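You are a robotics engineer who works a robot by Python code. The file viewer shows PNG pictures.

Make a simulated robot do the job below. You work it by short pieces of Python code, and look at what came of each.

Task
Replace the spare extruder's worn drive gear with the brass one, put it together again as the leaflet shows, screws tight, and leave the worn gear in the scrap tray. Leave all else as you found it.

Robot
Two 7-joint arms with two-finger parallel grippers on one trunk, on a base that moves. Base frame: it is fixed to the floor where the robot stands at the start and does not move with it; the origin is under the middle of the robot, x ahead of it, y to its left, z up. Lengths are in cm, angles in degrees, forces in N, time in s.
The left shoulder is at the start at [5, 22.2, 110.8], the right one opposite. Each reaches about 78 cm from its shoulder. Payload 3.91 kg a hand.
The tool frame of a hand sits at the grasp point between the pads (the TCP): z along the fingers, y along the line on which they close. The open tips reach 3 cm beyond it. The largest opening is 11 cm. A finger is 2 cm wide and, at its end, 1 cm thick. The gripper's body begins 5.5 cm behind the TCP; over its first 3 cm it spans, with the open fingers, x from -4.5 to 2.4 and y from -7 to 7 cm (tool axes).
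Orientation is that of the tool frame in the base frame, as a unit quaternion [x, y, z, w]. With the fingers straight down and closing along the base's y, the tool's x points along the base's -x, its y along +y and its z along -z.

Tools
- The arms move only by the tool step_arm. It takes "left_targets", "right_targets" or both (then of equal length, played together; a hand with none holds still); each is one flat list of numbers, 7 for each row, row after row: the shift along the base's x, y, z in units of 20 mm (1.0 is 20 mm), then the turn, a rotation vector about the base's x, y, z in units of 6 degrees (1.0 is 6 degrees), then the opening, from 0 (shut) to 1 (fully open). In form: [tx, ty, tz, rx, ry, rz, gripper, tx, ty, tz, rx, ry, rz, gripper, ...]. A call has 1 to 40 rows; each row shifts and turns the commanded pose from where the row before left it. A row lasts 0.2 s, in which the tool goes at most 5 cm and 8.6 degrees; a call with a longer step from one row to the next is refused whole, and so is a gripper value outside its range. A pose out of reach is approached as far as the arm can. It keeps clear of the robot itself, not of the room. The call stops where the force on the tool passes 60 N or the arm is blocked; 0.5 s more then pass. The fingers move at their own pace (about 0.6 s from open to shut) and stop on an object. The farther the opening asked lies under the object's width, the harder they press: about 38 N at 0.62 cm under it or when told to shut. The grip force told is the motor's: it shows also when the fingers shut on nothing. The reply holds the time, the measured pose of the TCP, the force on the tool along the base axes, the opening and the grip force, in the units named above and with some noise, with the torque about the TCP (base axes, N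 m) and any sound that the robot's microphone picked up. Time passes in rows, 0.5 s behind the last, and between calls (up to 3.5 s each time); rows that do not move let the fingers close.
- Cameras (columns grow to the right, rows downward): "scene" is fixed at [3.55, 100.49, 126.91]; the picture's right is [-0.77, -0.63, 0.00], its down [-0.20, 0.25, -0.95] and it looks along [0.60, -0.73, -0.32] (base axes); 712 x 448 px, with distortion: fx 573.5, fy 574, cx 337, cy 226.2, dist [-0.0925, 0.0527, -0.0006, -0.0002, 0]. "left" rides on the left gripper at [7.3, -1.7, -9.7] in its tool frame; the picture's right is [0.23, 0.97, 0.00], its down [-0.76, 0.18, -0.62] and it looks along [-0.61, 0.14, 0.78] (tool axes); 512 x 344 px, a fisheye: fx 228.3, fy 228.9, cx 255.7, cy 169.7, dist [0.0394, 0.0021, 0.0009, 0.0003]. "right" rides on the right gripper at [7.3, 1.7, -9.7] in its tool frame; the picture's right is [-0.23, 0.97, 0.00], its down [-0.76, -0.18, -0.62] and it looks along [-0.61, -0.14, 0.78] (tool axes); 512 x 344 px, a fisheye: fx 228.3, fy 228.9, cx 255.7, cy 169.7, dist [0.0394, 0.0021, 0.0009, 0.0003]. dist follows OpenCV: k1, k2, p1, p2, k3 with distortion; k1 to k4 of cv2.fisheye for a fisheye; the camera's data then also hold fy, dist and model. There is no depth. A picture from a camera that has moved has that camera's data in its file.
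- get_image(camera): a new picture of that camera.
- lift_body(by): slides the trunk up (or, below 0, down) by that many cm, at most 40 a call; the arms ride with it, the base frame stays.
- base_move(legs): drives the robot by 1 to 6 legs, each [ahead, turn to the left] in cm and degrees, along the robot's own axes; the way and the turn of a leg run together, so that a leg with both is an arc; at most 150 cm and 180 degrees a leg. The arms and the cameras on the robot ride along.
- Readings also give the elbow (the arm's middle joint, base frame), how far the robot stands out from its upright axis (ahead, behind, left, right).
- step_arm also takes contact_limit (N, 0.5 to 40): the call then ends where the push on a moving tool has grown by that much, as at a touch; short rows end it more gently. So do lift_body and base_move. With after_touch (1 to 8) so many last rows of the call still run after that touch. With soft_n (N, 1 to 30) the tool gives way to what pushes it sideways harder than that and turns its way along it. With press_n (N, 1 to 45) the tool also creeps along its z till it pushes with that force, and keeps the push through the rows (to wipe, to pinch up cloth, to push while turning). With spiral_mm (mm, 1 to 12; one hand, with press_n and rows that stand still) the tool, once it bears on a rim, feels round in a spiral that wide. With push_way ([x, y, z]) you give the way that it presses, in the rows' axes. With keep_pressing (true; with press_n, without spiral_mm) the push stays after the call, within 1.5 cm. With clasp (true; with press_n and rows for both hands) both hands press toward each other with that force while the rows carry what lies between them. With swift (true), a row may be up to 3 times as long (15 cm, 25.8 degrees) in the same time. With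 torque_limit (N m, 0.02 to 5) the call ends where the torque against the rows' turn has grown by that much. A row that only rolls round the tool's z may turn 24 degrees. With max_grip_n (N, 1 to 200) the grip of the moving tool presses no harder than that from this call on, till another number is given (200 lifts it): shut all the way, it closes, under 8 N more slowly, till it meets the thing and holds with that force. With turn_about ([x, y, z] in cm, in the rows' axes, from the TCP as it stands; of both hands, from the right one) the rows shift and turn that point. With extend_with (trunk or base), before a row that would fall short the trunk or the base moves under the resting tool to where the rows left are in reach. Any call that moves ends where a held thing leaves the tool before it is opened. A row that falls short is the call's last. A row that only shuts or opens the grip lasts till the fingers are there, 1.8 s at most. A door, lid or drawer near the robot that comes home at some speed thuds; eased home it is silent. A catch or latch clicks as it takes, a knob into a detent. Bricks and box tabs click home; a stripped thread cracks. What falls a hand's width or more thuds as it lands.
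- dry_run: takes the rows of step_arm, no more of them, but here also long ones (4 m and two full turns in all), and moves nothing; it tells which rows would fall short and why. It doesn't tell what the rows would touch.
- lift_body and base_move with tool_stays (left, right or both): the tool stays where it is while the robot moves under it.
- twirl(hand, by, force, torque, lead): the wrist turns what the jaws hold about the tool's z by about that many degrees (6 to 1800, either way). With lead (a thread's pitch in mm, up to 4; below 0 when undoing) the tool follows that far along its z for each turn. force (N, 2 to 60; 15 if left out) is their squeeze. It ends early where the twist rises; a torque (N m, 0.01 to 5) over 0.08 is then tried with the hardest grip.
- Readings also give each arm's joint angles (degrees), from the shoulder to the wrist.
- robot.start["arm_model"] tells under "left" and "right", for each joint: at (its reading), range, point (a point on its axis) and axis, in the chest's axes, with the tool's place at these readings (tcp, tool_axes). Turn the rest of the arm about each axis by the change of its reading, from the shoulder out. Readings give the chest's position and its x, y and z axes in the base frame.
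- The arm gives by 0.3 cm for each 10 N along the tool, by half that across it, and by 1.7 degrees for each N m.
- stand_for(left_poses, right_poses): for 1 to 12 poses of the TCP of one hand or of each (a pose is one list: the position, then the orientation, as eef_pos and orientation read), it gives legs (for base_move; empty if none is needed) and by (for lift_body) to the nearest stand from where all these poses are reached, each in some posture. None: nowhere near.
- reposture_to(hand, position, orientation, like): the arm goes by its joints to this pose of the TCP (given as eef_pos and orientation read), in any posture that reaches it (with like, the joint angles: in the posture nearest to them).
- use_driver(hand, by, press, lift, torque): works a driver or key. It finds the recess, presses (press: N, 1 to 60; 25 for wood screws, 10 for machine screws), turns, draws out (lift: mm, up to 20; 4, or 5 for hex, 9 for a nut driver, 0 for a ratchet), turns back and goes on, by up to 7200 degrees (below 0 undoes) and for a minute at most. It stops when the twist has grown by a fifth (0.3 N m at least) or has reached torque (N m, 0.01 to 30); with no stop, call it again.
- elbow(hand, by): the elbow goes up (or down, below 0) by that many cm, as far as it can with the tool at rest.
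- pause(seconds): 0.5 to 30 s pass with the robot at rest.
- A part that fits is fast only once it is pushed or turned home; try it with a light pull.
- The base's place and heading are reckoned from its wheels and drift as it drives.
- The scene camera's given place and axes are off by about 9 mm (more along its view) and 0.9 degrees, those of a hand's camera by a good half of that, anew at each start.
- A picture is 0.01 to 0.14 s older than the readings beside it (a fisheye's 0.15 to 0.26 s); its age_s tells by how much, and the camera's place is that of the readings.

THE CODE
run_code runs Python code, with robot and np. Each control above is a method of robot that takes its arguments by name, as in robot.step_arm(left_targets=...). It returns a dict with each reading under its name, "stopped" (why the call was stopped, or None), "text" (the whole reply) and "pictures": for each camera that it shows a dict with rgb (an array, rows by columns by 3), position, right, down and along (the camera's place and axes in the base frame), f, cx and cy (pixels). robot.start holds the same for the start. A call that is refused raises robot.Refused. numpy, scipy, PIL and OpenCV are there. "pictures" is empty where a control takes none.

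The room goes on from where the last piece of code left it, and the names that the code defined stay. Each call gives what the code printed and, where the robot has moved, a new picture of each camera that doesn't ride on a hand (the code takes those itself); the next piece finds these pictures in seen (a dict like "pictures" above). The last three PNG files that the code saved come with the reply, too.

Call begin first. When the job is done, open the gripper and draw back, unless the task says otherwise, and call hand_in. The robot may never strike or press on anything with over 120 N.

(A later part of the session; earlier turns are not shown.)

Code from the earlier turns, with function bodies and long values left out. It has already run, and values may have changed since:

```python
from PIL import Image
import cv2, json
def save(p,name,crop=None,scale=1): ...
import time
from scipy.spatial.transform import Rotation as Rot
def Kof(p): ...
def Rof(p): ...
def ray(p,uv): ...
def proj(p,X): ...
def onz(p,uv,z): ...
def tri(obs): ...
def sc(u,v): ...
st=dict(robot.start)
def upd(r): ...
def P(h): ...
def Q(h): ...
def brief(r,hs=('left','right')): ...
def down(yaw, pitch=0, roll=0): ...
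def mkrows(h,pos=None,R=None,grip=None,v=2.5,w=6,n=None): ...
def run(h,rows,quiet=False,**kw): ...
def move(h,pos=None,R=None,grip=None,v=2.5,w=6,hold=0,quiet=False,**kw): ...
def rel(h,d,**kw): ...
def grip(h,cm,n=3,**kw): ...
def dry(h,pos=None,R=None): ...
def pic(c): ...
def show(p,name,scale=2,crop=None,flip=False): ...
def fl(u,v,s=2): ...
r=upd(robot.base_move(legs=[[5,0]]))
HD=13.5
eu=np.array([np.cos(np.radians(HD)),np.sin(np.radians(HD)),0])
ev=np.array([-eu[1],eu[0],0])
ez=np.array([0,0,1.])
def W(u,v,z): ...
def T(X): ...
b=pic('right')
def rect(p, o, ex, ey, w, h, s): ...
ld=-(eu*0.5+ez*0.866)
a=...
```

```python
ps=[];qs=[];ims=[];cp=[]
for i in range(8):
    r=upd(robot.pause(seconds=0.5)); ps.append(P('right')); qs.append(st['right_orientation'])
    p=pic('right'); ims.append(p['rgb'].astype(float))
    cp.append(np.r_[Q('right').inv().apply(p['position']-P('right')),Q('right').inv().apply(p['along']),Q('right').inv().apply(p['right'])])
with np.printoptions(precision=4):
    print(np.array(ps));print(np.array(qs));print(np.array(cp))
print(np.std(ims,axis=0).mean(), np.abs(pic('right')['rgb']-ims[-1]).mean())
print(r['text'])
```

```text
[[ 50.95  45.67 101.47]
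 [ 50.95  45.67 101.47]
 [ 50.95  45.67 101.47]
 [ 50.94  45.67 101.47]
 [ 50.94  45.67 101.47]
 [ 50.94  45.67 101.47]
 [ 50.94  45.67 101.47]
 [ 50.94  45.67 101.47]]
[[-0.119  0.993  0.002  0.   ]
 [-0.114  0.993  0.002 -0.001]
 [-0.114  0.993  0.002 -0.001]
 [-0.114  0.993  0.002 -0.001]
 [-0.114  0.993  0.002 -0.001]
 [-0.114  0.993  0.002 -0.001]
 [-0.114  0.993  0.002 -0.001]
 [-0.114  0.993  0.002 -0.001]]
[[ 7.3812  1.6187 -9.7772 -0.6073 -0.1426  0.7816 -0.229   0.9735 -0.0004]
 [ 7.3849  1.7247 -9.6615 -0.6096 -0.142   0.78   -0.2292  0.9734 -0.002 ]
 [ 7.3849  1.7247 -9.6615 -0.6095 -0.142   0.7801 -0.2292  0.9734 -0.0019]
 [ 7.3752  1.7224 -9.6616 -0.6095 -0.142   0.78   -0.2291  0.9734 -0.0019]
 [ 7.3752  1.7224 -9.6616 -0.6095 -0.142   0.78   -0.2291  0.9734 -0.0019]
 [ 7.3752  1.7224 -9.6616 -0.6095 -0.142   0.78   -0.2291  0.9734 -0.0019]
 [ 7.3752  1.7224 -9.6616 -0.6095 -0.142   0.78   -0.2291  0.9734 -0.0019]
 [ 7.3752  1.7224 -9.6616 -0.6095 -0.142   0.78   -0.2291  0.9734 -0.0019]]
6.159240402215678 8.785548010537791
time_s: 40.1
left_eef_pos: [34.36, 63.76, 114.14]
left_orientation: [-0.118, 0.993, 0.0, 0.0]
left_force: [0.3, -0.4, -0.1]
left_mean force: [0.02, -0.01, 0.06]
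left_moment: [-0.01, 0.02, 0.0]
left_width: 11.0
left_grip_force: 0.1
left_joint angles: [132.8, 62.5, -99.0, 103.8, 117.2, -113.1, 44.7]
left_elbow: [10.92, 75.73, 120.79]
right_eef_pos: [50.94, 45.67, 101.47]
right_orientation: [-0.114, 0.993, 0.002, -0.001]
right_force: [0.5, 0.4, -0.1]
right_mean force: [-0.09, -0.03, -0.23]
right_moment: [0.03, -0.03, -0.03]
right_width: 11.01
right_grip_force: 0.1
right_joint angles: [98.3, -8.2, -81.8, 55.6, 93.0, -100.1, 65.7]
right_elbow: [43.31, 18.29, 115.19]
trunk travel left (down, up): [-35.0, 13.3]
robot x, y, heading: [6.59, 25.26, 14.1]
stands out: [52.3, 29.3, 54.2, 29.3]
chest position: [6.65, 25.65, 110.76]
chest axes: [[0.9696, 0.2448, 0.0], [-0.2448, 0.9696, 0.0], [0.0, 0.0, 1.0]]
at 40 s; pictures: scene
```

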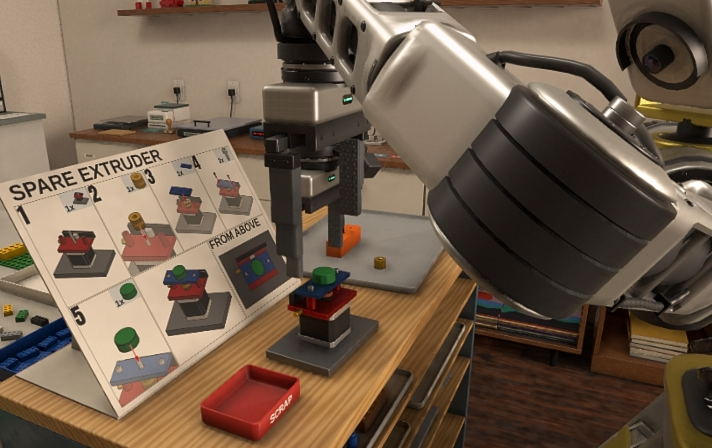

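```python
views={'left':[],'right':[]}
def snap(h,n=4,keep=False):
    ps=[pic(h) for i in range(n)]
    p=dict(ps[-1]); p['rgb']=np.clip(np.mean([q['rgb'].astype(float) for q in ps],axis=0)+.5,0,255).astype(np.uint8)
    p['eef']=P(h);p['q']=Q(h);p['j']=np.array(st[h+'_joint angles']);p['chest']=np.array(st['chest position']);p['hand']=h;p['width']=st[h+'_width']
    p['raw']=(np.array(p['position']),Rof(p))
    if keep: views[h].append(p)
    return p
snap('right',keep=True)
for (u,v,z,yaw,pit,rol) in [(60,32.5,104,HD+45,0,0),(60,32.5,102,HD+90,0,0),(60,31,106,HD+130,0,0),(60,32.5,107,HD+20,0,0),(60,32.5,103,HD-40,0,0),(60,32.5,103,HD-80,0,0),(63,32.5,103,HD,25,0),(66,28,102,HD+15,15,10),(57,32,104,HD,-10,0)]:
    r=move('right',W(u,v,z),down(yaw,pit,rol),hold=3,quiet=True,w=8)
    p=snap('right',keep=True)
    print(T(P('right')),r['stopped'],p['q'].inv().apply(p['position']-p['eef']),'out of reach' in r['text'])
def sheet(ps,name,cols=3,flip=True,scale=1):
    ims=[(np.rot90(p['rgb'],2) if flip else p['rgb']) if isinstance(p,dict) else p for p in ps]
    while len(ims)%cols: ims.append(np.zeros_like(ims[0]))
    im=np.vstack([np.hstack(ims[i:i+cols]) for i in range(0,len(ims),cols)])
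    show(im,name,scale)
sheet(views['right'][1:],'a.png')
```

```text
[ 60.03  32.39 103.99] None [ 7.36  1.72 -9.72] False
[ 59.88  32.45 102.07] None [ 7.13  1.73 -9.61] False
[ 60.11  31.05 106.08] None [ 7.27  1.75 -9.74] False
[ 59.91  32.47 106.95] None [ 7.32  1.78 -9.65] False
[ 60.06  32.69 103.17] None [ 7.29  1.62 -9.65] False
[ 59.88  32.52 102.84] None [ 7.23  1.86 -9.74] False
[ 63.03  32.46 102.98] None [ 7.24  1.73 -9.71] False
[ 66.16  27.78 101.94] None [ 7.32  1.71 -9.71] False
[ 56.9   32.21 104.01] None [ 7.33  1.65 -9.84] False
at 59 s; pictures: scene, a.png
```

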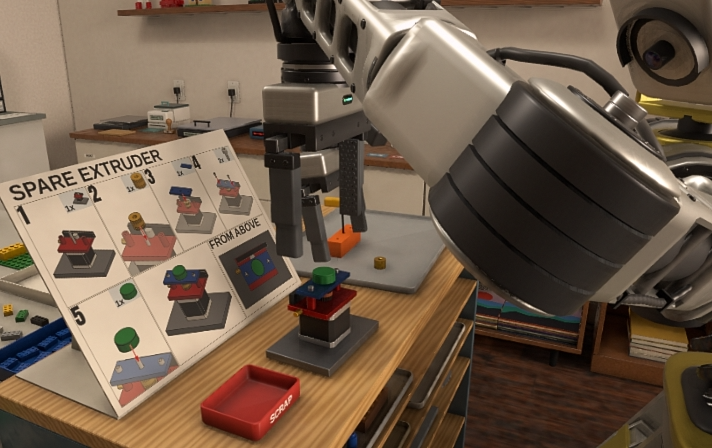

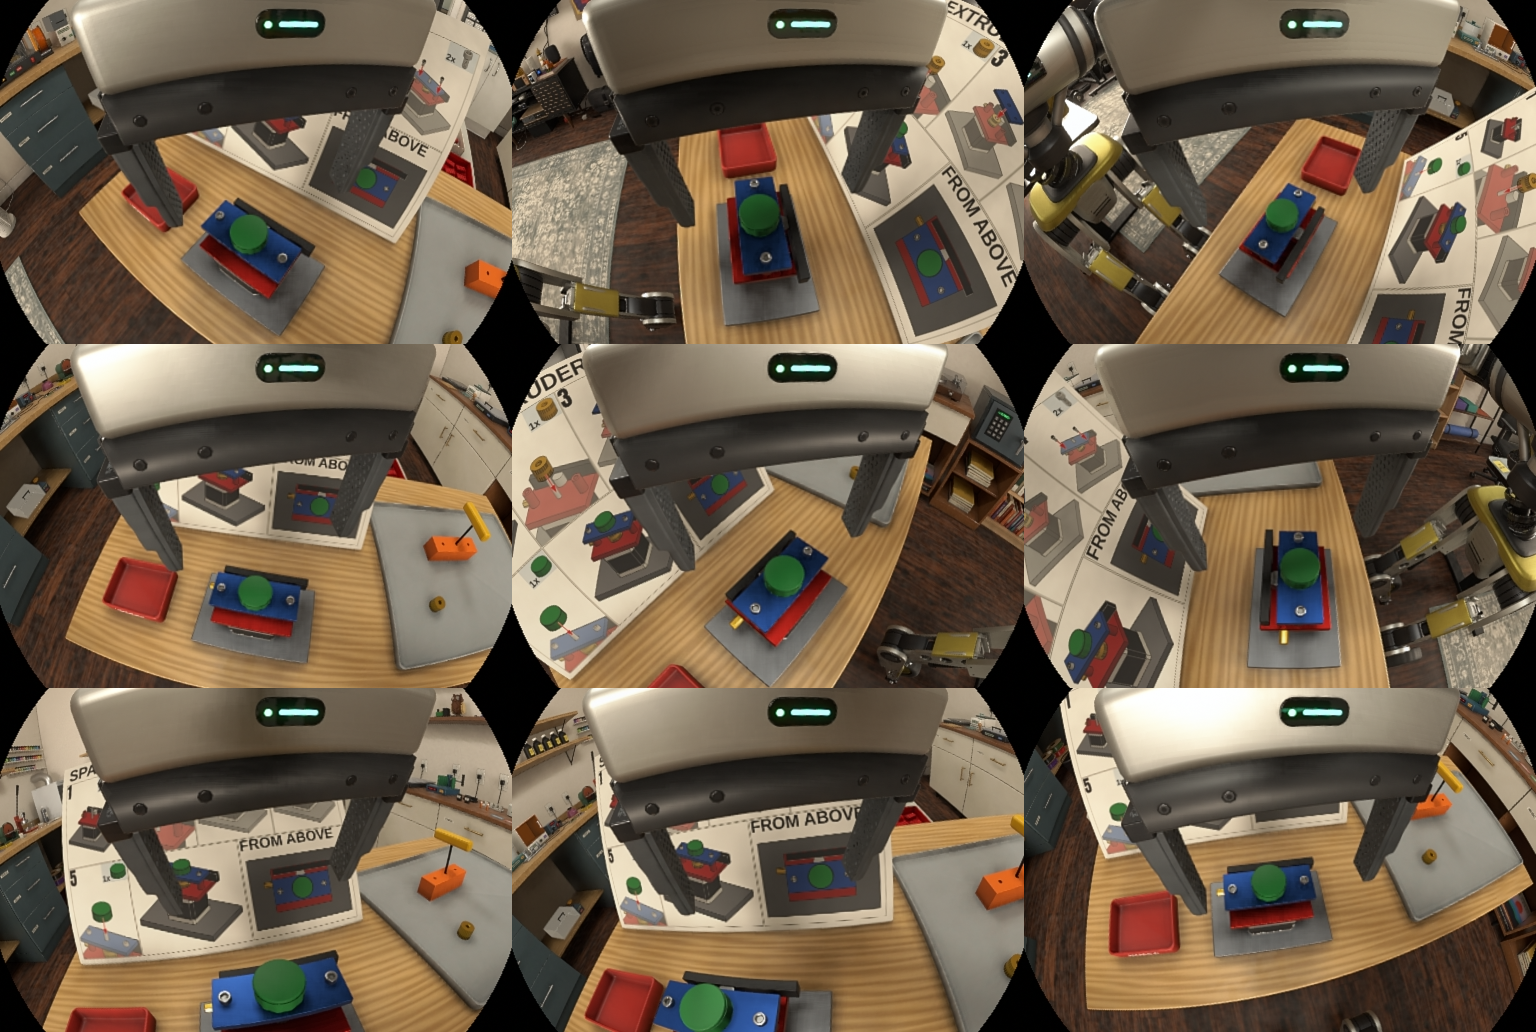

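```python
def top(p,u,v,z,w,h,s):
    # seen from the robot: up = +u, right = -v
    return rect(p,W(u+h/2,v+w/2,z),-ev,-eu,w,h,s)
sheet([top(p,60,32.5,94.3,14,9,30) for p in views['right']],'a.png',flip=False,cols=3)
```

```text
at 59 s; pictures: a.png
```

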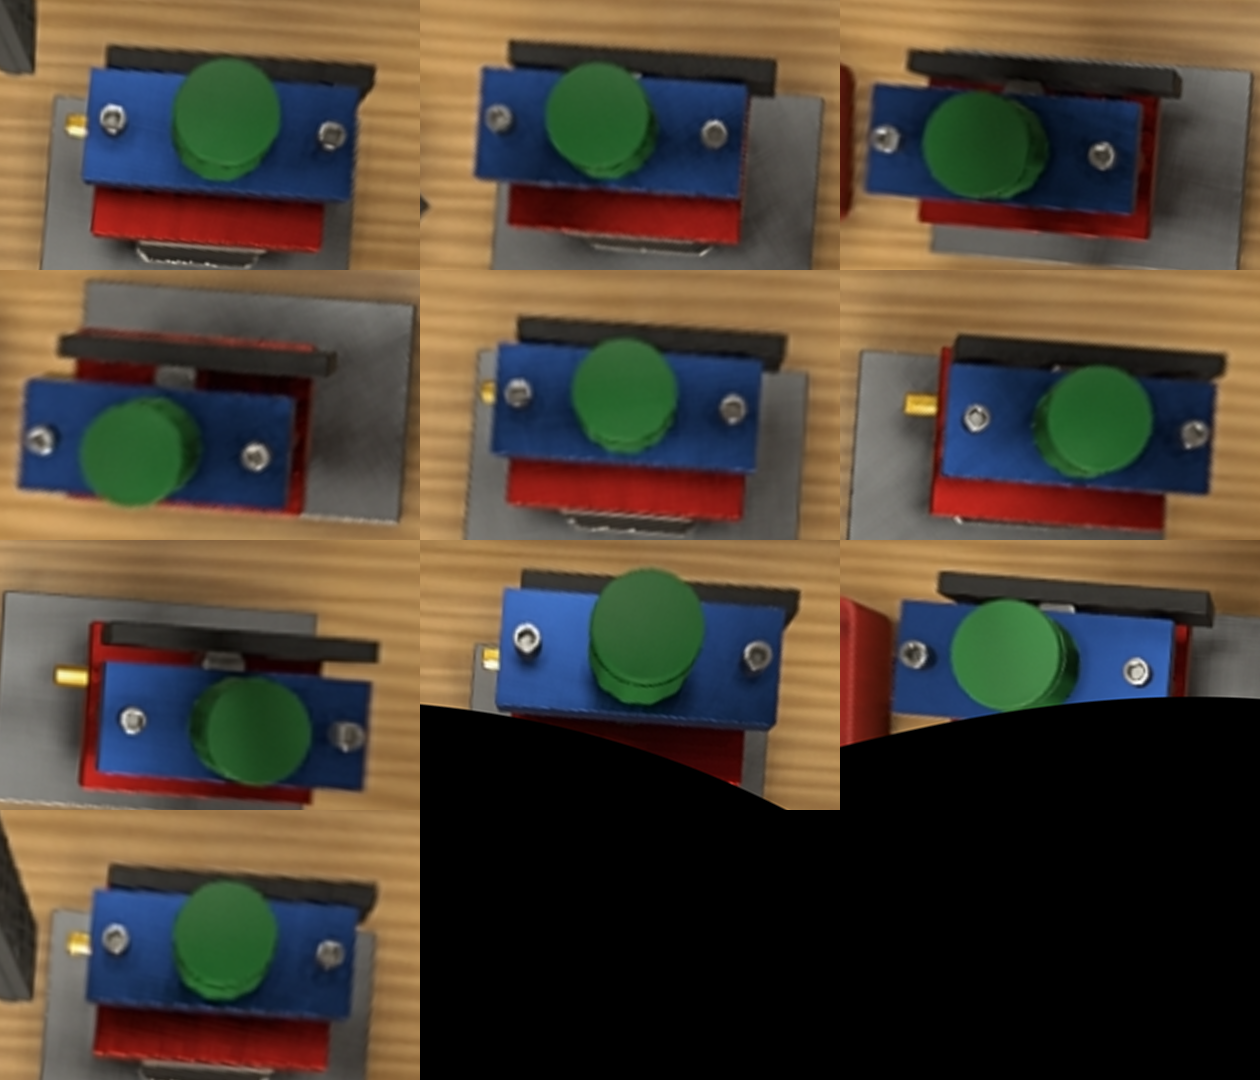

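```python
from scipy.optimize import least_squares
clicks=[ # screwL, screwR, far-left, near-left, near-right, far-right (top face)
[(112,118),(331,134),(91,68),(84,182),(353,199),None],
[(498,118),(714,133),(482,67),(475,177),(740,196),(747,85)],
[(885,138),(1102,155),(874,85),(867,193),(1134,213),(1141,101)],
[(39,439),(255,456),(27,379),(19,488),(285,509),(292,396)],
[(517,392),(733,408),(498,344),(491,453),(754,470),(761,361)],
[(976,416),(1194,433),(953,363),(946,474),(1208,493),(1215,382)],
[(132,719),(346,735),(106,661),(99,772),(363,791),(371,683)],
[(526,637),(757,655),(505,589),(497,706),(775,724),(783,607)],
[(913,654),(1136,671),(902,601),None,None,(1173,620)],
[(115,938),(330,954),(94,890),(87,1000),(349,1018),None]]
obs=[]
for i,(p,c) in enumerate(zip(views['right'],clicks)):
    for k,xy in enumerate(c):
        if xy is None: continue
        x=xy[0]-420*(i%3)+.5;y=xy[1]-270*(i//3)+.5
        X=W(60+4.5-y/30,32.5+7-x/30,94.3)
        obs.append((i,k,proj(p,X)))
def corr(p,e):
    o,R=p['raw']; q=dict(p)
    R2=R@Rot.from_rotvec(e[3:6]).as_matrix()
    q['position']=o+R@e[:3]; q['right'],q['down'],q['along']=R2.T
    return q
def ba(vs,obs,X0,e0,prior=(0.5,0.01),free=None,fs=0.5):
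    n=len(X0); nv=len(vs)
    I=np.array([o[0] for o in obs]);Kk=np.array([o[1] for o in obs]);U=np.array([o[2] for o in obs])
    def f(x):
        e=x[:6];X=x[6:6+3*n].reshape(-1,3);res=np.zeros((len(obs),2))
        for i,p in enumerate(vs):
            m=I==i
            if m.any(): res[m]=proj(corr(p,e),X[Kk[m]])-U[m]
        return np.r_[res.ravel(),e[:3]/prior[0]*.3,e[3:]/prior[1]*.3]
    s=least_squares(f,np.r_[e0,np.ravel(X0)],loss='soft_l1',f_scale=fs,x_scale='jac')
    return s.x[:6],s.x[6:].reshape(-1,3),s.fun[:-6].reshape(-1,2),s
X0=[tri([(views['right'][i],uv) for i,k,uv in obs if k==kk])[0] for kk in range(6)]
e,X,res,s=ba(views['right'],obs,X0,np.zeros(6))
print(e[:3],np.degrees(e[3:]));print(T(X));print(res.std())
for i in range(10): print(i,res[[o[0]==i for o in obs]].mean(0),res[[o[0]==i for o in obs]].std(0))
```

```text
[ 0.25 -0.49 -1.37] [-0.44  0.67 -0.18]
[[59.07 36.35 96.06]
 [58.6  29.45 96.06]
 [60.89 37.1  95.57]
 [57.27 37.31 95.53]
 [56.75 28.62 95.52]
 [60.37 28.42 95.52]]
0.6056273352548879
0 [ 0.09 -0.63] [0.35 0.33]
1 [0.24 0.3 ] [0.08 0.15]
2 [-0.04  0.09] [0.34 0.27]
3 [ 0.29 -0.49] [0.33 0.16]
4 [-0.92  1.15] [0.24 0.17]
5 [ 0.57 -0.92] [0.44 0.58]
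6 [-0.13  0.47] [0.44 0.45]
7 [-0.64 -0.18] [0.24 0.34]
8 [0.38 0.38] [0.19 0.08]
9 [ 0.11 -0.09] [0.15 0.18]
at 59 s; pictures: none, as the robot has not moved
```

```python
from PIL import ImageDraw
NOM={'right':(np.array([7.3,1.7,-9.7]),None),'left':(np.array([7.3,-1.7,-9.7]),None)}
for h in ['right']:
    Rs=Rot.from_matrix([p['q'].inv().as_matrix()@p['raw'][1] for p in views[h]]); print(Rs.mean().as_matrix().T.round(4).tolist()); print(np.mean([p['q'].inv().apply(p['raw'][0]-p['eef']) for p in views[h]],0))
    print(np.degrees((Rs*Rs.mean().inv()).as_rotvec()))
def mark(p,pts,name,crop=None,scale=4,flip=True,lines=()):
    im=Image.fromarray(p['rgb']); 
    if crop is None: crop=(0,0,im.width,im.height)
    im=im.crop(crop).resize((int((crop[2]-crop[0])*scale),int((crop[3]-crop[1])*scale)),Image.BICUBIC)
    d=ImageDraw.Draw(im)
    cv=lambda uv:((uv[0]+.5-crop[0])*scale,(uv[1]+.5-crop[1])*scale)
    for uv,c in pts:
        x,y=cv(uv); d.ellipse([x-2,y-2,x+2,y+2],fill=c)
    for uvs,c in lines: d.line([cv(uv) for uv in uvs],fill=c,width=1)
    if flip: im=im.rotate(180)
    if name: im.save(name)
    return np.array(im)
p=views['right'][0]
tips=np.array([[x,y,z] for x in(-1,1) for y in (-6.5,-5.5,5.5,6.5) for z in (3,0)])
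Xw=p['eef']+p['q'].apply(tips)
mark(p,[(uv,'red') for uv in proj(p,Xw)]+[(uv,'cyan') for uv in proj(corr(p,e),Xw)],'a.png',(120,90,440,250),4)
```

```text
[[-0.2276, 0.9738, 0.0004], [-0.7617, -0.1778, -0.623], [-0.6066, -0.1421, 0.7822]]
[ 7.28  1.73 -9.7 ]
[[-0.08 -0.23  0.09]
 [-0.02 -0.02  0.02]
 [ 0.12  0.05 -0.04]
 [-0.02  0.08 -0.06]
 [-0.13  0.09 -0.15]
 [ 0.03 -0.01  0.01]
 [ 0.07  0.04 -0.01]
 [ 0.01 -0.11 -0.06]
 [ 0.01  0.05  0.22]
 [ 0.    0.05 -0.02]]
at 59 s; pictures: a.png
```

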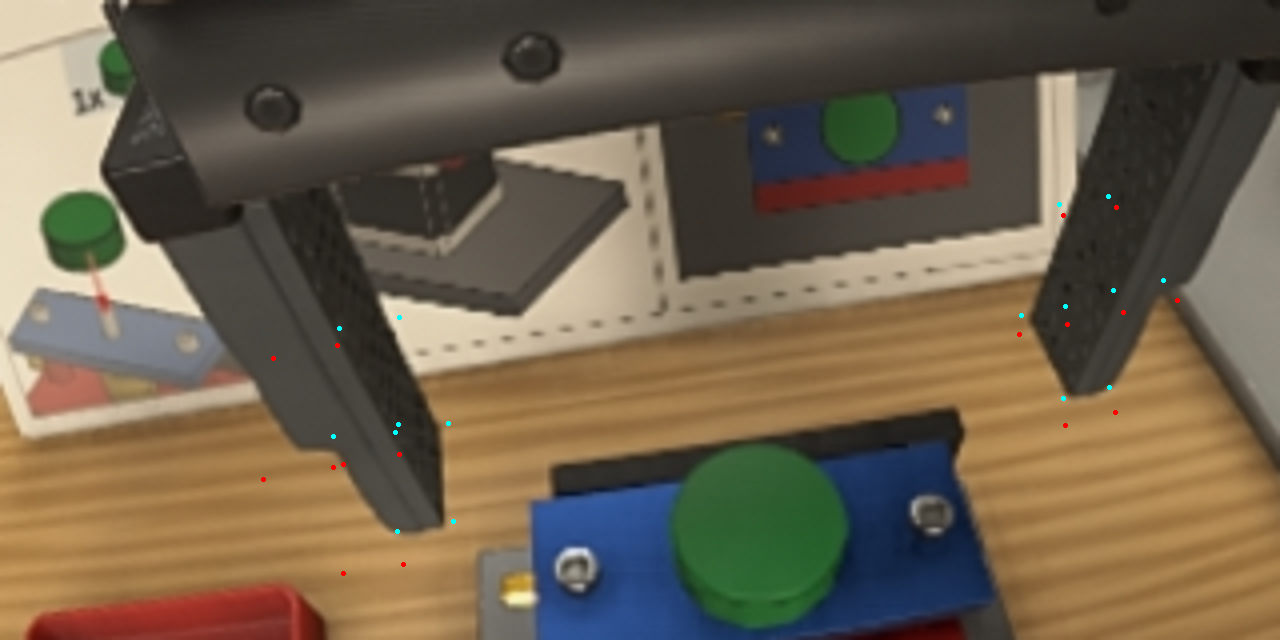

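```python
E={'right':e.copy(),'left':np.zeros(6)}
VR=views['right']
# gripper mask from per-pixel geometry
def gmask(p):
    m=np.zeros((344,512),np.uint8)
    return m
vs=[corr(p,e) for p in VR]
ims=[rect(p,W(89,60,111.5),-ev,ld,46,34,14) for p in vs]
sheet(ims[:9],'a.png',cols=3,flip=False,scale=0.8)
```

```text
at 59 s; pictures: a.png
```

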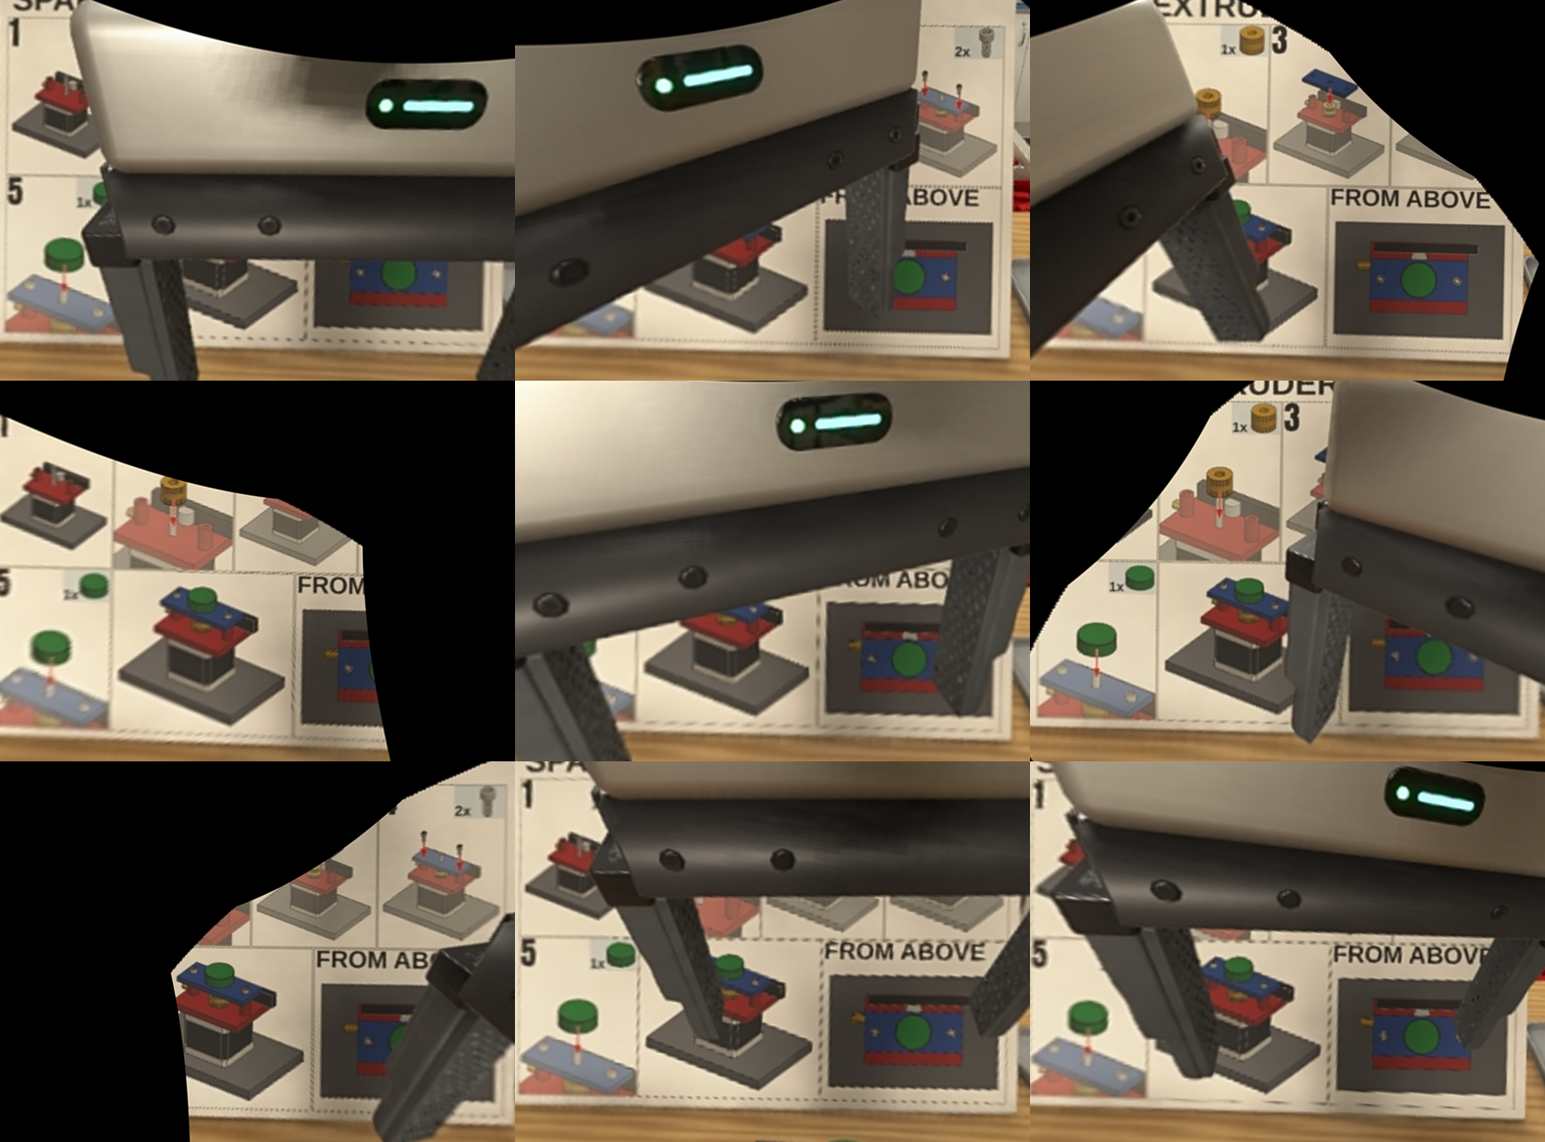

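```python
poly=np.array([(165,0),(240,240),(235,345),(270,390),(362,528),(388,528),(415,577),(467,575),(466,492),(398,356),(868,288),(814,435),(845,493),(886,487),(942,405),(990,297),(1030,282),(1048,165),(1100,0)])/2.5
m=np.full((344,512),255,np.uint8); cv2.fillPoly(m,[np.round(poly).astype(np.int32)],0); m=np.rot90(m,2).copy()
yy,xx=np.mgrid[:344,:512]; m[np.hypot(xx-255.7,yy-169.7)>250]=0
MASK={'right':m,'left':cv2.erode(m[:,::-1].copy(),np.ones((25,25),np.uint8))}
def rectm(p,pl):
    im=rect(p,*pl); q=dict(p); q['rgb']=MASK[p['hand']]
    mk=rect(q,*pl)>250
    return im,mk
def track(vs,pl,half=18,srch=16,thr=0.9,mind=14):
    o,ex,ey,w,h,s=pl
    rs=[rectm(p,pl) for p in vs]
    gs=[cv2.GaussianBlur(r[0],(0,0),1.0).astype(np.float32) for r in rs]
    ms=[cv2.erode(r[1].astype(np.uint8),np.ones((2*half+1,2*half+1),np.uint8),borderValue=0) for r in rs]
    taken=np.ones(ms[0].shape,np.uint8); tracks=[]
    order=np.argsort([-mm.sum() for mm in ms])
    for i in order:
        g=gs[i].mean(2); ev_=cv2.cornerMinEigenVal(g,half+1)
        c=cv2.goodFeaturesToTrack(g,200,0.08,mind,mask=ms[i]*taken,blockSize=half//2*2+1)
        if c is None: continue
        for x,y in c.reshape(-1,2).astype(int):
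            if ev_[y,x]<8: continue
            tp=gs[i][y-half:y+half+1,x-half:x+half+1]; tr=[(i,(x,y))]
            for j in range(len(vs)):
                if j==i: continue
                x0,y0=max(0,x-half-srch),max(0,y-half-srch)
                win=gs[j][y0:y+half+srch+1,x0:x+half+srch+1]
                r=cv2.matchTemplate(win,tp,cv2.TM_CCOEFF_NORMED); _,mx,_,(a,b)=cv2.minMaxLoc(r)
                if mx<thr or a in(0,r.shape[1]-1) or b in (0,r.shape[0]-1) or not ms[j][y0+b+half,x0+a+half]: continue
                N=r[b-1:b+2,a-1:a+2]; gx=(N[1,2]-N[1,0])/2;gy=(N[2,1]-N[0,1])/2
                H=np.array([[N[1,2]+N[1,0]-2*N[1,1],(N[2,2]+N[0,0]-N[0,2]-N[2,0])/4],[0,N[2,1]+N[0,1]-2*N[1,1]]]);H[1,0]=H[0,1]
                if np.linalg.eigvalsh(H).max()>-0.002: continue
                d=-np.linalg.solve(H,[gx,gy])
                if abs(d).max()>1: continue
                tr.append((j,(x0+a+half+d[0],y0+b+half+d[1])))
            if len(tr)>=3:
                cv2.circle(taken,(int(x),int(y)),mind,0,-1)
                tracks.append([(j,proj(vs[j],np.array(o)+(xy[0]+.5)/s*np.array(ex)+(xy[1]+.5)/s*np.array(ey))) for j,xy in tr])
    return tracks
LEAF=(W(89,60,111.5),-ev,ld,46,34,14)
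tr=track(vs,LEAF); print(len(tr),np.bincount([j for t in tr for j,_ in t]))
Xs=np.array([tri([(vs[j],uv) for j,uv in t])[0] for t in tr]); c0=np.median(Xs,0)
u_,s_,vt=np.linalg.svd(Xs-Xs.mean(0)); print(T(Xs.mean(0)),T(vt[2]),((Xs-Xs.mean(0))@vt[2]).std())
```

```text
code18:16: RuntimeWarning: overflow encountered in scalar negative
  order=np.argsort([-mm.sum() for mm in ms])
50 [15 17 25 22 19 13 21 39 29  3]
[75.88 38.82 92.75] [ 0.87 -0.02 -0.5 ] 0.13271393692552008
at 59 s; pictures: none, as the robot has not moved
```

```python
Rr=Rot.from_matrix([p['q'].inv().as_matrix()@p['raw'][1] for p in VR]).mean().as_matrix()
Ml=np.diag([1,-1,1.]); Rl=Ml@Rr@np.diag([-1,1,1.])
NOM={'right':(np.array([7.3,1.7,-9.7]),Rr),'left':(np.array([7.3,-1.7,-9.7]),Rl)}
print(Rl.T)
def toolcam(h,e=None):
    p=dict(VR[0]); p['raw']=NOM[h]; p['hand']=h
    return corr(p,E[h] if e is None else e)
def tcp_of(p):
    o,R=p['raw']; t,Rn=NOM[p['hand']]; Rt=R@Rn.T
    return o-Rt@t,Rt
def corr2(p,e,d):
    c,Rt=tcp_of(p); D=Rot.from_rotvec(d[3:]).as_matrix(); q=dict(p); o,R=p['raw']
    q['raw']=(c+d[:3]+D@(o-c),D@R); q=corr(q,e); q['tcp']=c+d[:3]; q['Rt']=D@Rt; q['raw']=p['raw']; return q
def unfl(x,y,crop,s):
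    w=(crop[2]-crop[0])*s;h=(crop[3]-crop[1])*s
    return np.array([(w-1-x+.5)/s-.5+crop[0],(h-1-y+.5)/s-.5+crop[1]])
cr=(120,90,440,250)
FING={'right':[((1,5.5,3),unfl(443,524,cr,4)),((-1,5.5,3),unfl(441,437,cr,4)),((1,-5.5,3),unfl(1072,394,cr,4)),((-1,-5.5,3),unfl(1031,322,cr,4))],'left':[]}
from scipy.sparse import lil_matrix
def ba2(vs,tracks,sp=0.07,sr=0.12,sf=1.0,spx=0.3,fixE=()):
    n=len(tracks);nv=len(vs);hs=['right','left']
    obs=[(j,k,uv) for k,t in enumerate(tracks) for j,uv in t]
    I=np.array([o[0] for o in obs]);Kk=np.array([o[1] for o in obs]);U=np.array([o[2] for o in obs])
    X0=np.array([tri([(corr(vs[j],E[vs[j]['hand']]),uv) for j,uv in t])[0] for t in tracks])
    sc_=np.r_[1,1,1,.01,.01,.01]
    def un(x): return {h:x[6*i:6*i+6]*sc_ for i,h in enumerate(hs)},x[12:12+6*nv].reshape(nv,6)*sc_,x[12+6*nv:].reshape(-1,3)
    def f(x):
        Es,D,X=un(x);res=np.zeros((len(obs),2))
        for i,p in enumerate(vs):
            m=I==i
            if m.any(): res[m]=proj(corr2(p,Es[p['hand']],D[i]),X[Kk[m]])-U[m]
        res=res/spx; res=res/(1+(res**2).sum(1,keepdims=True)/4)**.25
        out=[res.ravel(),(D/np.r_[[sp]*3,[np.radians(sr)]*3]).ravel()]
        for h in hs:
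            out.append((Es[h]-E[h])/sc_*1e3 if h in fixE else Es[h]/np.r_[1,1,1,.02,.02,.02])
            for Xf,uv in FING[h]: out.append((proj(toolcam(h,Es[h]),np.array(Xf,float))-uv)/sf)
        return np.concatenate(out)
    s=least_squares(f,np.r_[E['right']/sc_,E['left']/sc_,np.zeros(6*nv),X0.ravel()],method='lm')
    Es,D,X=un(s.x); cov=np.linalg.inv(s.jac.T@s.jac)
    print('px rms',s.fun[:2*len(obs)].std()*spx,'sd e',np.sqrt(np.diag(cov))[:12])
    return Es,D,X,s
trE=[[(i,uv) for i,k,uv in obs if k==kk] for kk in range(6)]
t0=time.time();Es,D,X,s=ba2(VR,trE+tr);print(time.time()-t0)
e=Es['right'];print(e[:3],np.degrees(e[3:]),toolcam('right',e)['position']);print(T(X[:6]))
for Xf,uv in FING['right']: print(proj(toolcam('right',e),np.array(Xf,float))-uv)
for p,d in zip(VR,D):
    c,Rt=tcp_of(p); print(d[:3],np.degrees(d[3:]),' eef:',p['eef']-c,np.degrees((p['q']*Rot.from_matrix(Rt).inv()).as_rotvec()))
```

```text
[[ 0.23  0.97 -0.  ]
 [-0.76  0.18 -0.62]
 [-0.61  0.14  0.78]]
px rms 0.127514434587148 sd e [0.04 0.04 0.08 0.13 0.24 0.27 1.   1.   1.   2.   2.   2.  ]
9.026010036468506
[ 0.36 -0.41 -1.08] [-0.2   0.33 -0.08] [  8.19   2.28 -10.29]
[[59.11 36.29 96.17]
 [58.63 29.52 96.17]
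 [60.89 37.01 95.69]
 [57.35 37.23 95.65]
 [56.8  28.72 95.63]
 [60.37 28.51 95.62]]
[-1.33 -0.99]
[-0.43  2.48]
[ 1.03 -1.81]
[1.57 1.23]
[-0.02  0.   -0.05] [-0.06  0.03  0.09]  eef: [ 0.04 -0.01  0.01] [-0.13  0.21  0.09]
[0.   0.02 0.03] [ 0.07 -0.01  0.02]  eef: [ 0.04  0.04 -0.03] [-0.03 -0.    0.02]
[ 0.04 -0.02  0.09] [-0.1  -0.   -0.03]  eef: [ 0.05 -0.16  0.09] [ 0.03  0.13 -0.04]
[ 0.01 -0.03 -0.03] [ 0.03 -0.01 -0.1 ]  eef: [ 0.05  0.04 -0.03] [ 0.07  0.05 -0.06]
[ 0.11 -0.05  0.03] [ 0.05 -0.1  -0.06]  eef: [ 0.09 -0.09  0.06] [-0.06 -0.15 -0.15]
[-0.03  0.08  0.  ] [-0.04  0.03 -0.09]  eef: [0.02 0.08 0.04] [ 0.03 -0.01  0.01]
[-0.03 -0.03  0.02] [ 0.02  0.   -0.01]  eef: [-0.16  0.   -0.04] [-0.01 -0.08 -0.01]
[-0.04 -0.08 -0.07] [-0.03 -0.   -0.  ]  eef: [-0.05 -0.05 -0.05] [ 0.01  0.11 -0.05]
[-0.11  0.07 -0.  ] [0.02 0.01 0.18]  eef: [0.02 0.03 0.01] [ 0.01 -0.1   0.2 ]
[ 0.05  0.04 -0.02] [ 0.02  0.01 -0.01]  eef: [ 0.01  0.05 -0.13] [ 0.01 -0.05 -0.02]
at 59 s; pictures: none, as the robot has not moved
```

```python
E['right']=Es['right'].copy()
def fix(p):
    # average the two noisy pose readings, apply mount correction
    c,Rt=tcp_of(p); d=np.r_[(p['eef']-c)/2,(p['q']*Rot.from_matrix(Rt).inv()).as_rotvec()/2]
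    return corr2(p,E[p['hand']],d)
KV=[]
move('right',W(60,20,108),down(HD),quiet=True)
for (u,v,z,yaw,pit,rol) in [(68,2,103,HD,0,0),(70,0,102,HD+60,0,0),(69,0,102,HD-55,0,0)]:
    r=move('right',W(u,v,z),down(yaw,pit,rol),hold=3,quiet=True,w=8)
    KV.append(snap('right')); print(T(P('right')),r['stopped'],'out of reach' in r['text'])
sheet(KV,'a.png',cols=2,scale=1.5)
move('right',W(62,0,104),down(HD),quiet=True)
for (u,v,z,yaw,pit,rol) in [(59,33,107,HD,0,0),(60,33,103,HD-45,0,0),(59,32,103,HD-90,0,0),(59,32,106,HD-130,0,0),(59,33,103,HD-10,0,0),(60,32.5,104,HD+40,0,0),(59,32.5,104,HD+75,0,0),(62,32.5,104,HD,22,0),(63,36,103,HD-15,12,-10)]:
    r=move('left',W(u,v,z),down(yaw,pit,rol),hold=3,quiet=True,w=8)
    p=snap('left',keep=True)
    print(T(P('left')),r['stopped'],'out of reach' in r['text'])
VL=views['left']
sheet([top(p,59,33,95.9,14,9,30) for p in VL],'b.png',flip=False,cols=3)
mark(VL[4],[],'c.png',(70,90,390,250),4);
```

```text
[ 68.13   2.11 102.95] None False
[ 70.1    0.05 102.05] None False
[ 69.     0.02 102.06] None False
[ 59.07  32.94 107.02] None False
[ 59.78  33.1  102.96] None False
[ 59.    32.05 102.89] None False
[ 59.04  31.89 106.15] None False
[ 58.92  33.23 102.85] None False
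[ 59.98  32.26 103.86] None False
[ 59.08  32.61 104.17] None False
[ 62.05  32.63 103.91] None False
[ 63.08  35.93 103.06] None False
at 92 s; pictures: scene, a.png, b.png, c.png
```

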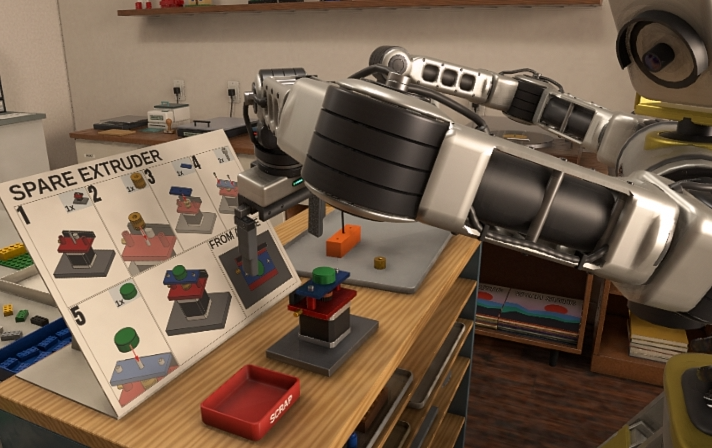

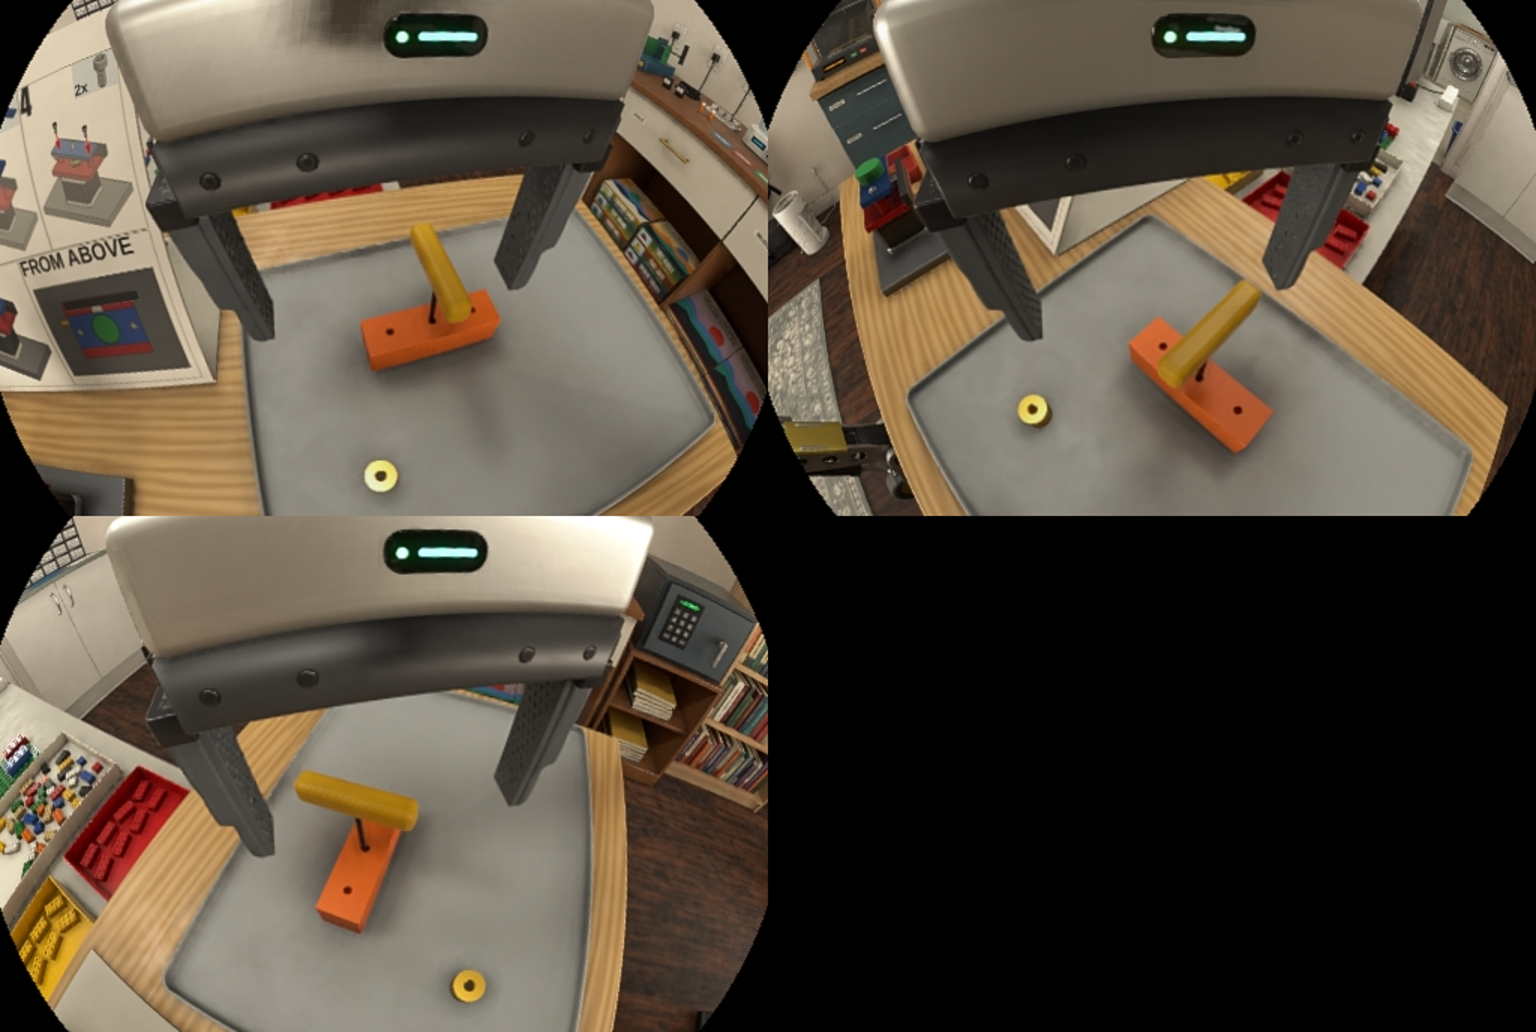

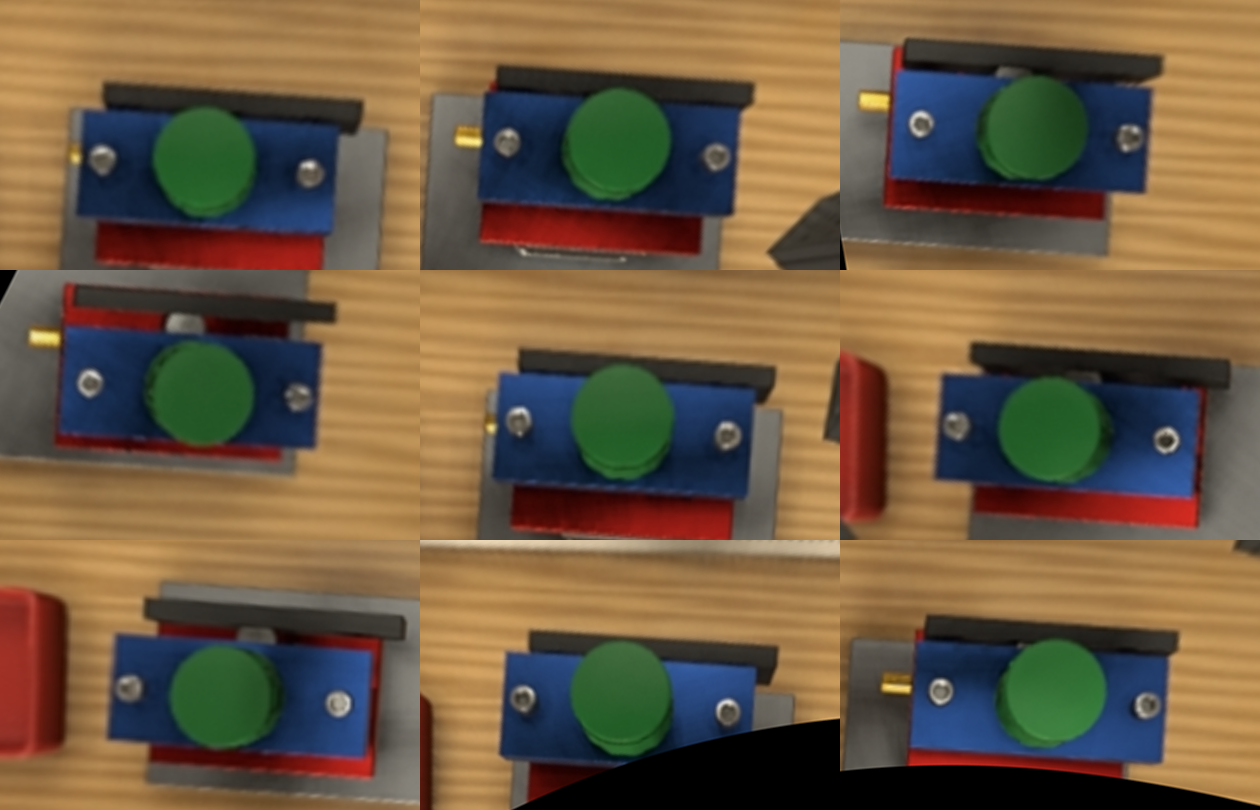

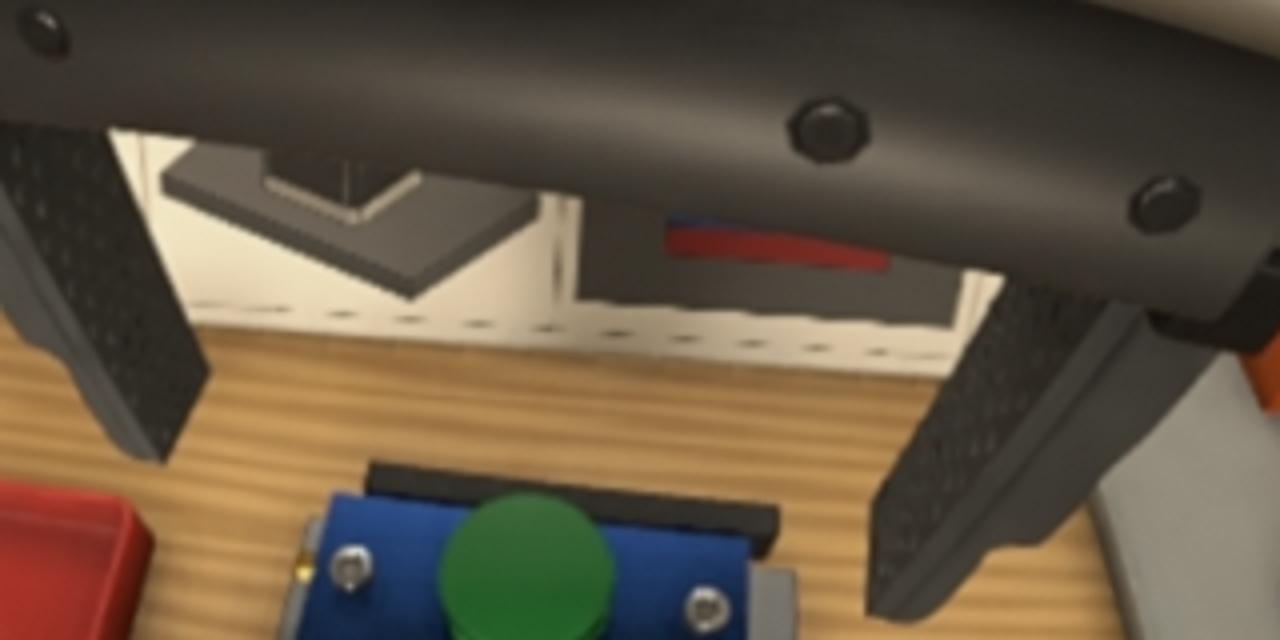

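```python
clL=[[(102,158),(310,173),(83,110),(76,214),(332,233),(339,127)],
[(507,142),(716,157),(486,92),(479,198),(733,215),(740,110)],
[(921,123),(1130,138),(897,70),(890,177),(1145,193),(1152,90)],
[(90,382),(299,397),(67,326),(60,432),(315,449),(322,344)],
[(518,421),(727,435),(499,373),(492,479),(747,497),(754,390)],
[(957,425),(1166,440),(942,374),(935,479),(1191,496),(1198,391)],
[(129,688),(339,703),(116,633),(109,738),(365,757),(372,651)],
[(522,698),(728,713),(507,652),(500,756),None,(756,668)],
[(941,691),(1147,705),(917,642),(910,746),(1162,763),(1169,658)]]
trE2=[list(t) for t in trE]
for i,(p,c) in enumerate(zip(VL,clL)):
    for k,xy in enumerate(c):
        if xy is None: continue
        x=xy[0]-420*(i%3)+.5;y=xy[1]-270*(i//3)+.5
        trE2[k].append((10+i,proj(p,W(59+4.5-y/30,33+7-x/30,95.9))))
cr=(70,90,390,250)
FING['left']=[((1,5.5,3),unfl(165,461,cr,4)),((-1,5.5,3),unfl(211,372,cr,4)),((1,-5.5,3),unfl(866,611,cr,4)),((-1,-5.5,3),unfl(871,505,cr,4))]
VA=VR+VL
Es,D,X,s=ba2(VA,trE2+tr); E['left']=Es['left'].copy()
print(toolcam('left')['position'])
vsA=[corr2(p,Es[p['hand']],d) for p,d in zip(VA,D)]
trA=track(vsA,LEAF,srch=20); print(len(trA),np.bincount([j for t in trA for j,_ in t]))
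Es,D,X,s=ba2(VA,trE2+trA)
for h in Es:
    e=Es[h];print(h,e[:3],np.degrees(e[3:]),toolcam(h,e)['position'])
    print([np.round(proj(toolcam(h,e),np.array(Xf,float))-uv,1).tolist() for Xf,uv in FING[h]])
print(T(X[:6]))
print(np.c_[D[:,:3],np.degrees(D[:,3:])])
```

```text
px rms 0.1401224930867709 sd e [0.04 0.04 0.06 0.13 0.21 0.23 0.08 0.07 0.06 0.39 0.42 0.3 ]
[ 6.35 -1.81 -9.4 ]
113 [28 30 43 64 26 31 39 83 45 11 21 30 37 21  9 14 24 50 31]
px rms 0.11360851587271745 sd e [0.03 0.03 0.06 0.1  0.19 0.21 0.03 0.03 0.05 0.11 0.19 0.21]
right [ 0.38 -0.42 -1.06] [-0.24  0.29 -0.03] [  8.17   2.29 -10.27]
[[-1.3, -1.2], [-0.4, 2.3], [0.8, -1.8], [1.4, 1.3]]
left [-0.3   0.54  0.81] [-0.02 -0.32  0.02] [ 6.33 -1.78 -9.4 ]
[[-0.4, -1.3], [-1.1, 0.9], [1.2, -1.1], [1.1, 1.9]]
[[59.13 36.29 96.19]
 [58.63 29.54 96.18]
 [60.91 37.01 95.71]
 [57.4  37.25 95.68]
 [56.81 28.76 95.65]
 [60.33 28.54 95.69]]
[[-0.02  0.   -0.04 -0.08  0.02  0.1 ]
 [ 0.01  0.03  0.04  0.05 -0.03  0.  ]
 [ 0.04 -0.01  0.1  -0.13 -0.04 -0.01]
 [ 0.03 -0.01 -0.02  0.   -0.02 -0.09]
 [ 0.12 -0.04  0.02  0.07 -0.1  -0.1 ]
 [-0.03  0.08 -0.01 -0.    0.01 -0.08]
 [-0.02 -0.01  0.02  0.05 -0.01 -0.  ]
 [-0.03 -0.08 -0.08 -0.03 -0.02  0.  ]
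 [-0.12  0.08  0.    0.01 -0.05  0.19]
 [ 0.07  0.06 -0.03  0.04  0.   -0.02]
 [ 0.07  0.04  0.02  0.03 -0.07  0.06]
 [-0.05  0.03  0.02 -0.08  0.05 -0.08]
 [-0.01 -0.1  -0.01  0.02  0.07 -0.07]
 [ 0.08 -0.08 -0.05 -0.04  0.01 -0.08]
 [-0.05  0.    0.02  0.07  0.08  0.09]
 [ 0.03 -0.   -0.02  0.03  0.1   0.11]
 [ 0.11  0.07  0.   -0.03 -0.02  0.05]
 [-0.05 -0.07  0.02 -0.04 -0.03 -0.1 ]
 [-0.19  0.02 -0.    0.07 -0.03  0.01]]
at 92 s; pictures: none, as the robot has not moved
```

```python
E={h:Es[h].copy() for h in Es}
vsA=[corr2(p,E[p['hand']],d) for p,d in zip(VA,D)]
XL=X[6:]; c0=XL.mean(0); nL=np.linalg.svd(XL-c0)[2][2]; print('leaf',T(c0),T(nL),((XL-c0)@nL).std())
Xext=X[:6].copy(); trL=trA; XLeaf=XL.copy()
kv=[fix(p) for p in KV]
def sh(i,x,y,cols=2,s=1.5): return unfl(x-512*s*(i%cols),y-344*s*(i//cols),(0,0,512,344),s)
def tr3(n,pts,ps=kv):
    X,r=tri([(ps[i],sh(i,*xy)) for i,xy in enumerate(pts) if xy]); print(n,T(X),r); return X
gear=tr3('gear',[(380.5,476),(1032.5,409),(469,985.5)])
hA=tr3('holeA',[(389.5,331),(1163,346),(347.5,890)])
hK=tr3('holeK',[(432.5,320),(1199.5,378),(365.5,848)])
hB=tr3('holeB',[(472,310),(1237.5,410),None])
tr3('handle far',[(422,229),(1249,289),(301,785)])
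tr3('handle near',[(459,311),(1168,376),(412,815)])
tr3('tray corner',[(713,425),(1471,462),None])
move('left',W(52,36,108),down(HD,20),quiet=True)
dry('left',W(53,36,98),down(HD,55))
```

```text
leaf [76.77 38.03 94.73] [ 0.87 -0.03 -0.5 ] 0.03534505448528533
gear [61.46  4.33 88.11] [array([-0.2,  0.2]), array([ 0.5, -0.2]), array([ 0.4, -0.1])]
holeA [71.53  1.31 89.64] [array([-0.2, -0.2]), array([ 0.4, -0.1]), array([0.6, 0.3])]
holeK [71.68 -2.19 89.62] [array([-0.2, -0.1]), array([ 0.3, -0.1]), array([0.4, 0.2])]
holeB [71.86 -5.62 89.54] [array([0.2, 0.2]), array([ 0.1, -0.3])]
handle far [75.43 -1.7  96.12] [array([ 1.3, -0.2]), array([ 0.1, -0.9]), array([-0.2,  1.4])]
handle near [68.53 -2.07 96.17] [array([-0.8, -0.7]), array([-0. ,  0.9]), array([ 0.4, -0. ])]
tray corner [ 60.39  -0.57 113.49] [array([-124. ,  212.8]), array([605.3, 244.8])]
every row is in reach
at 94 s; pictures: scene
```

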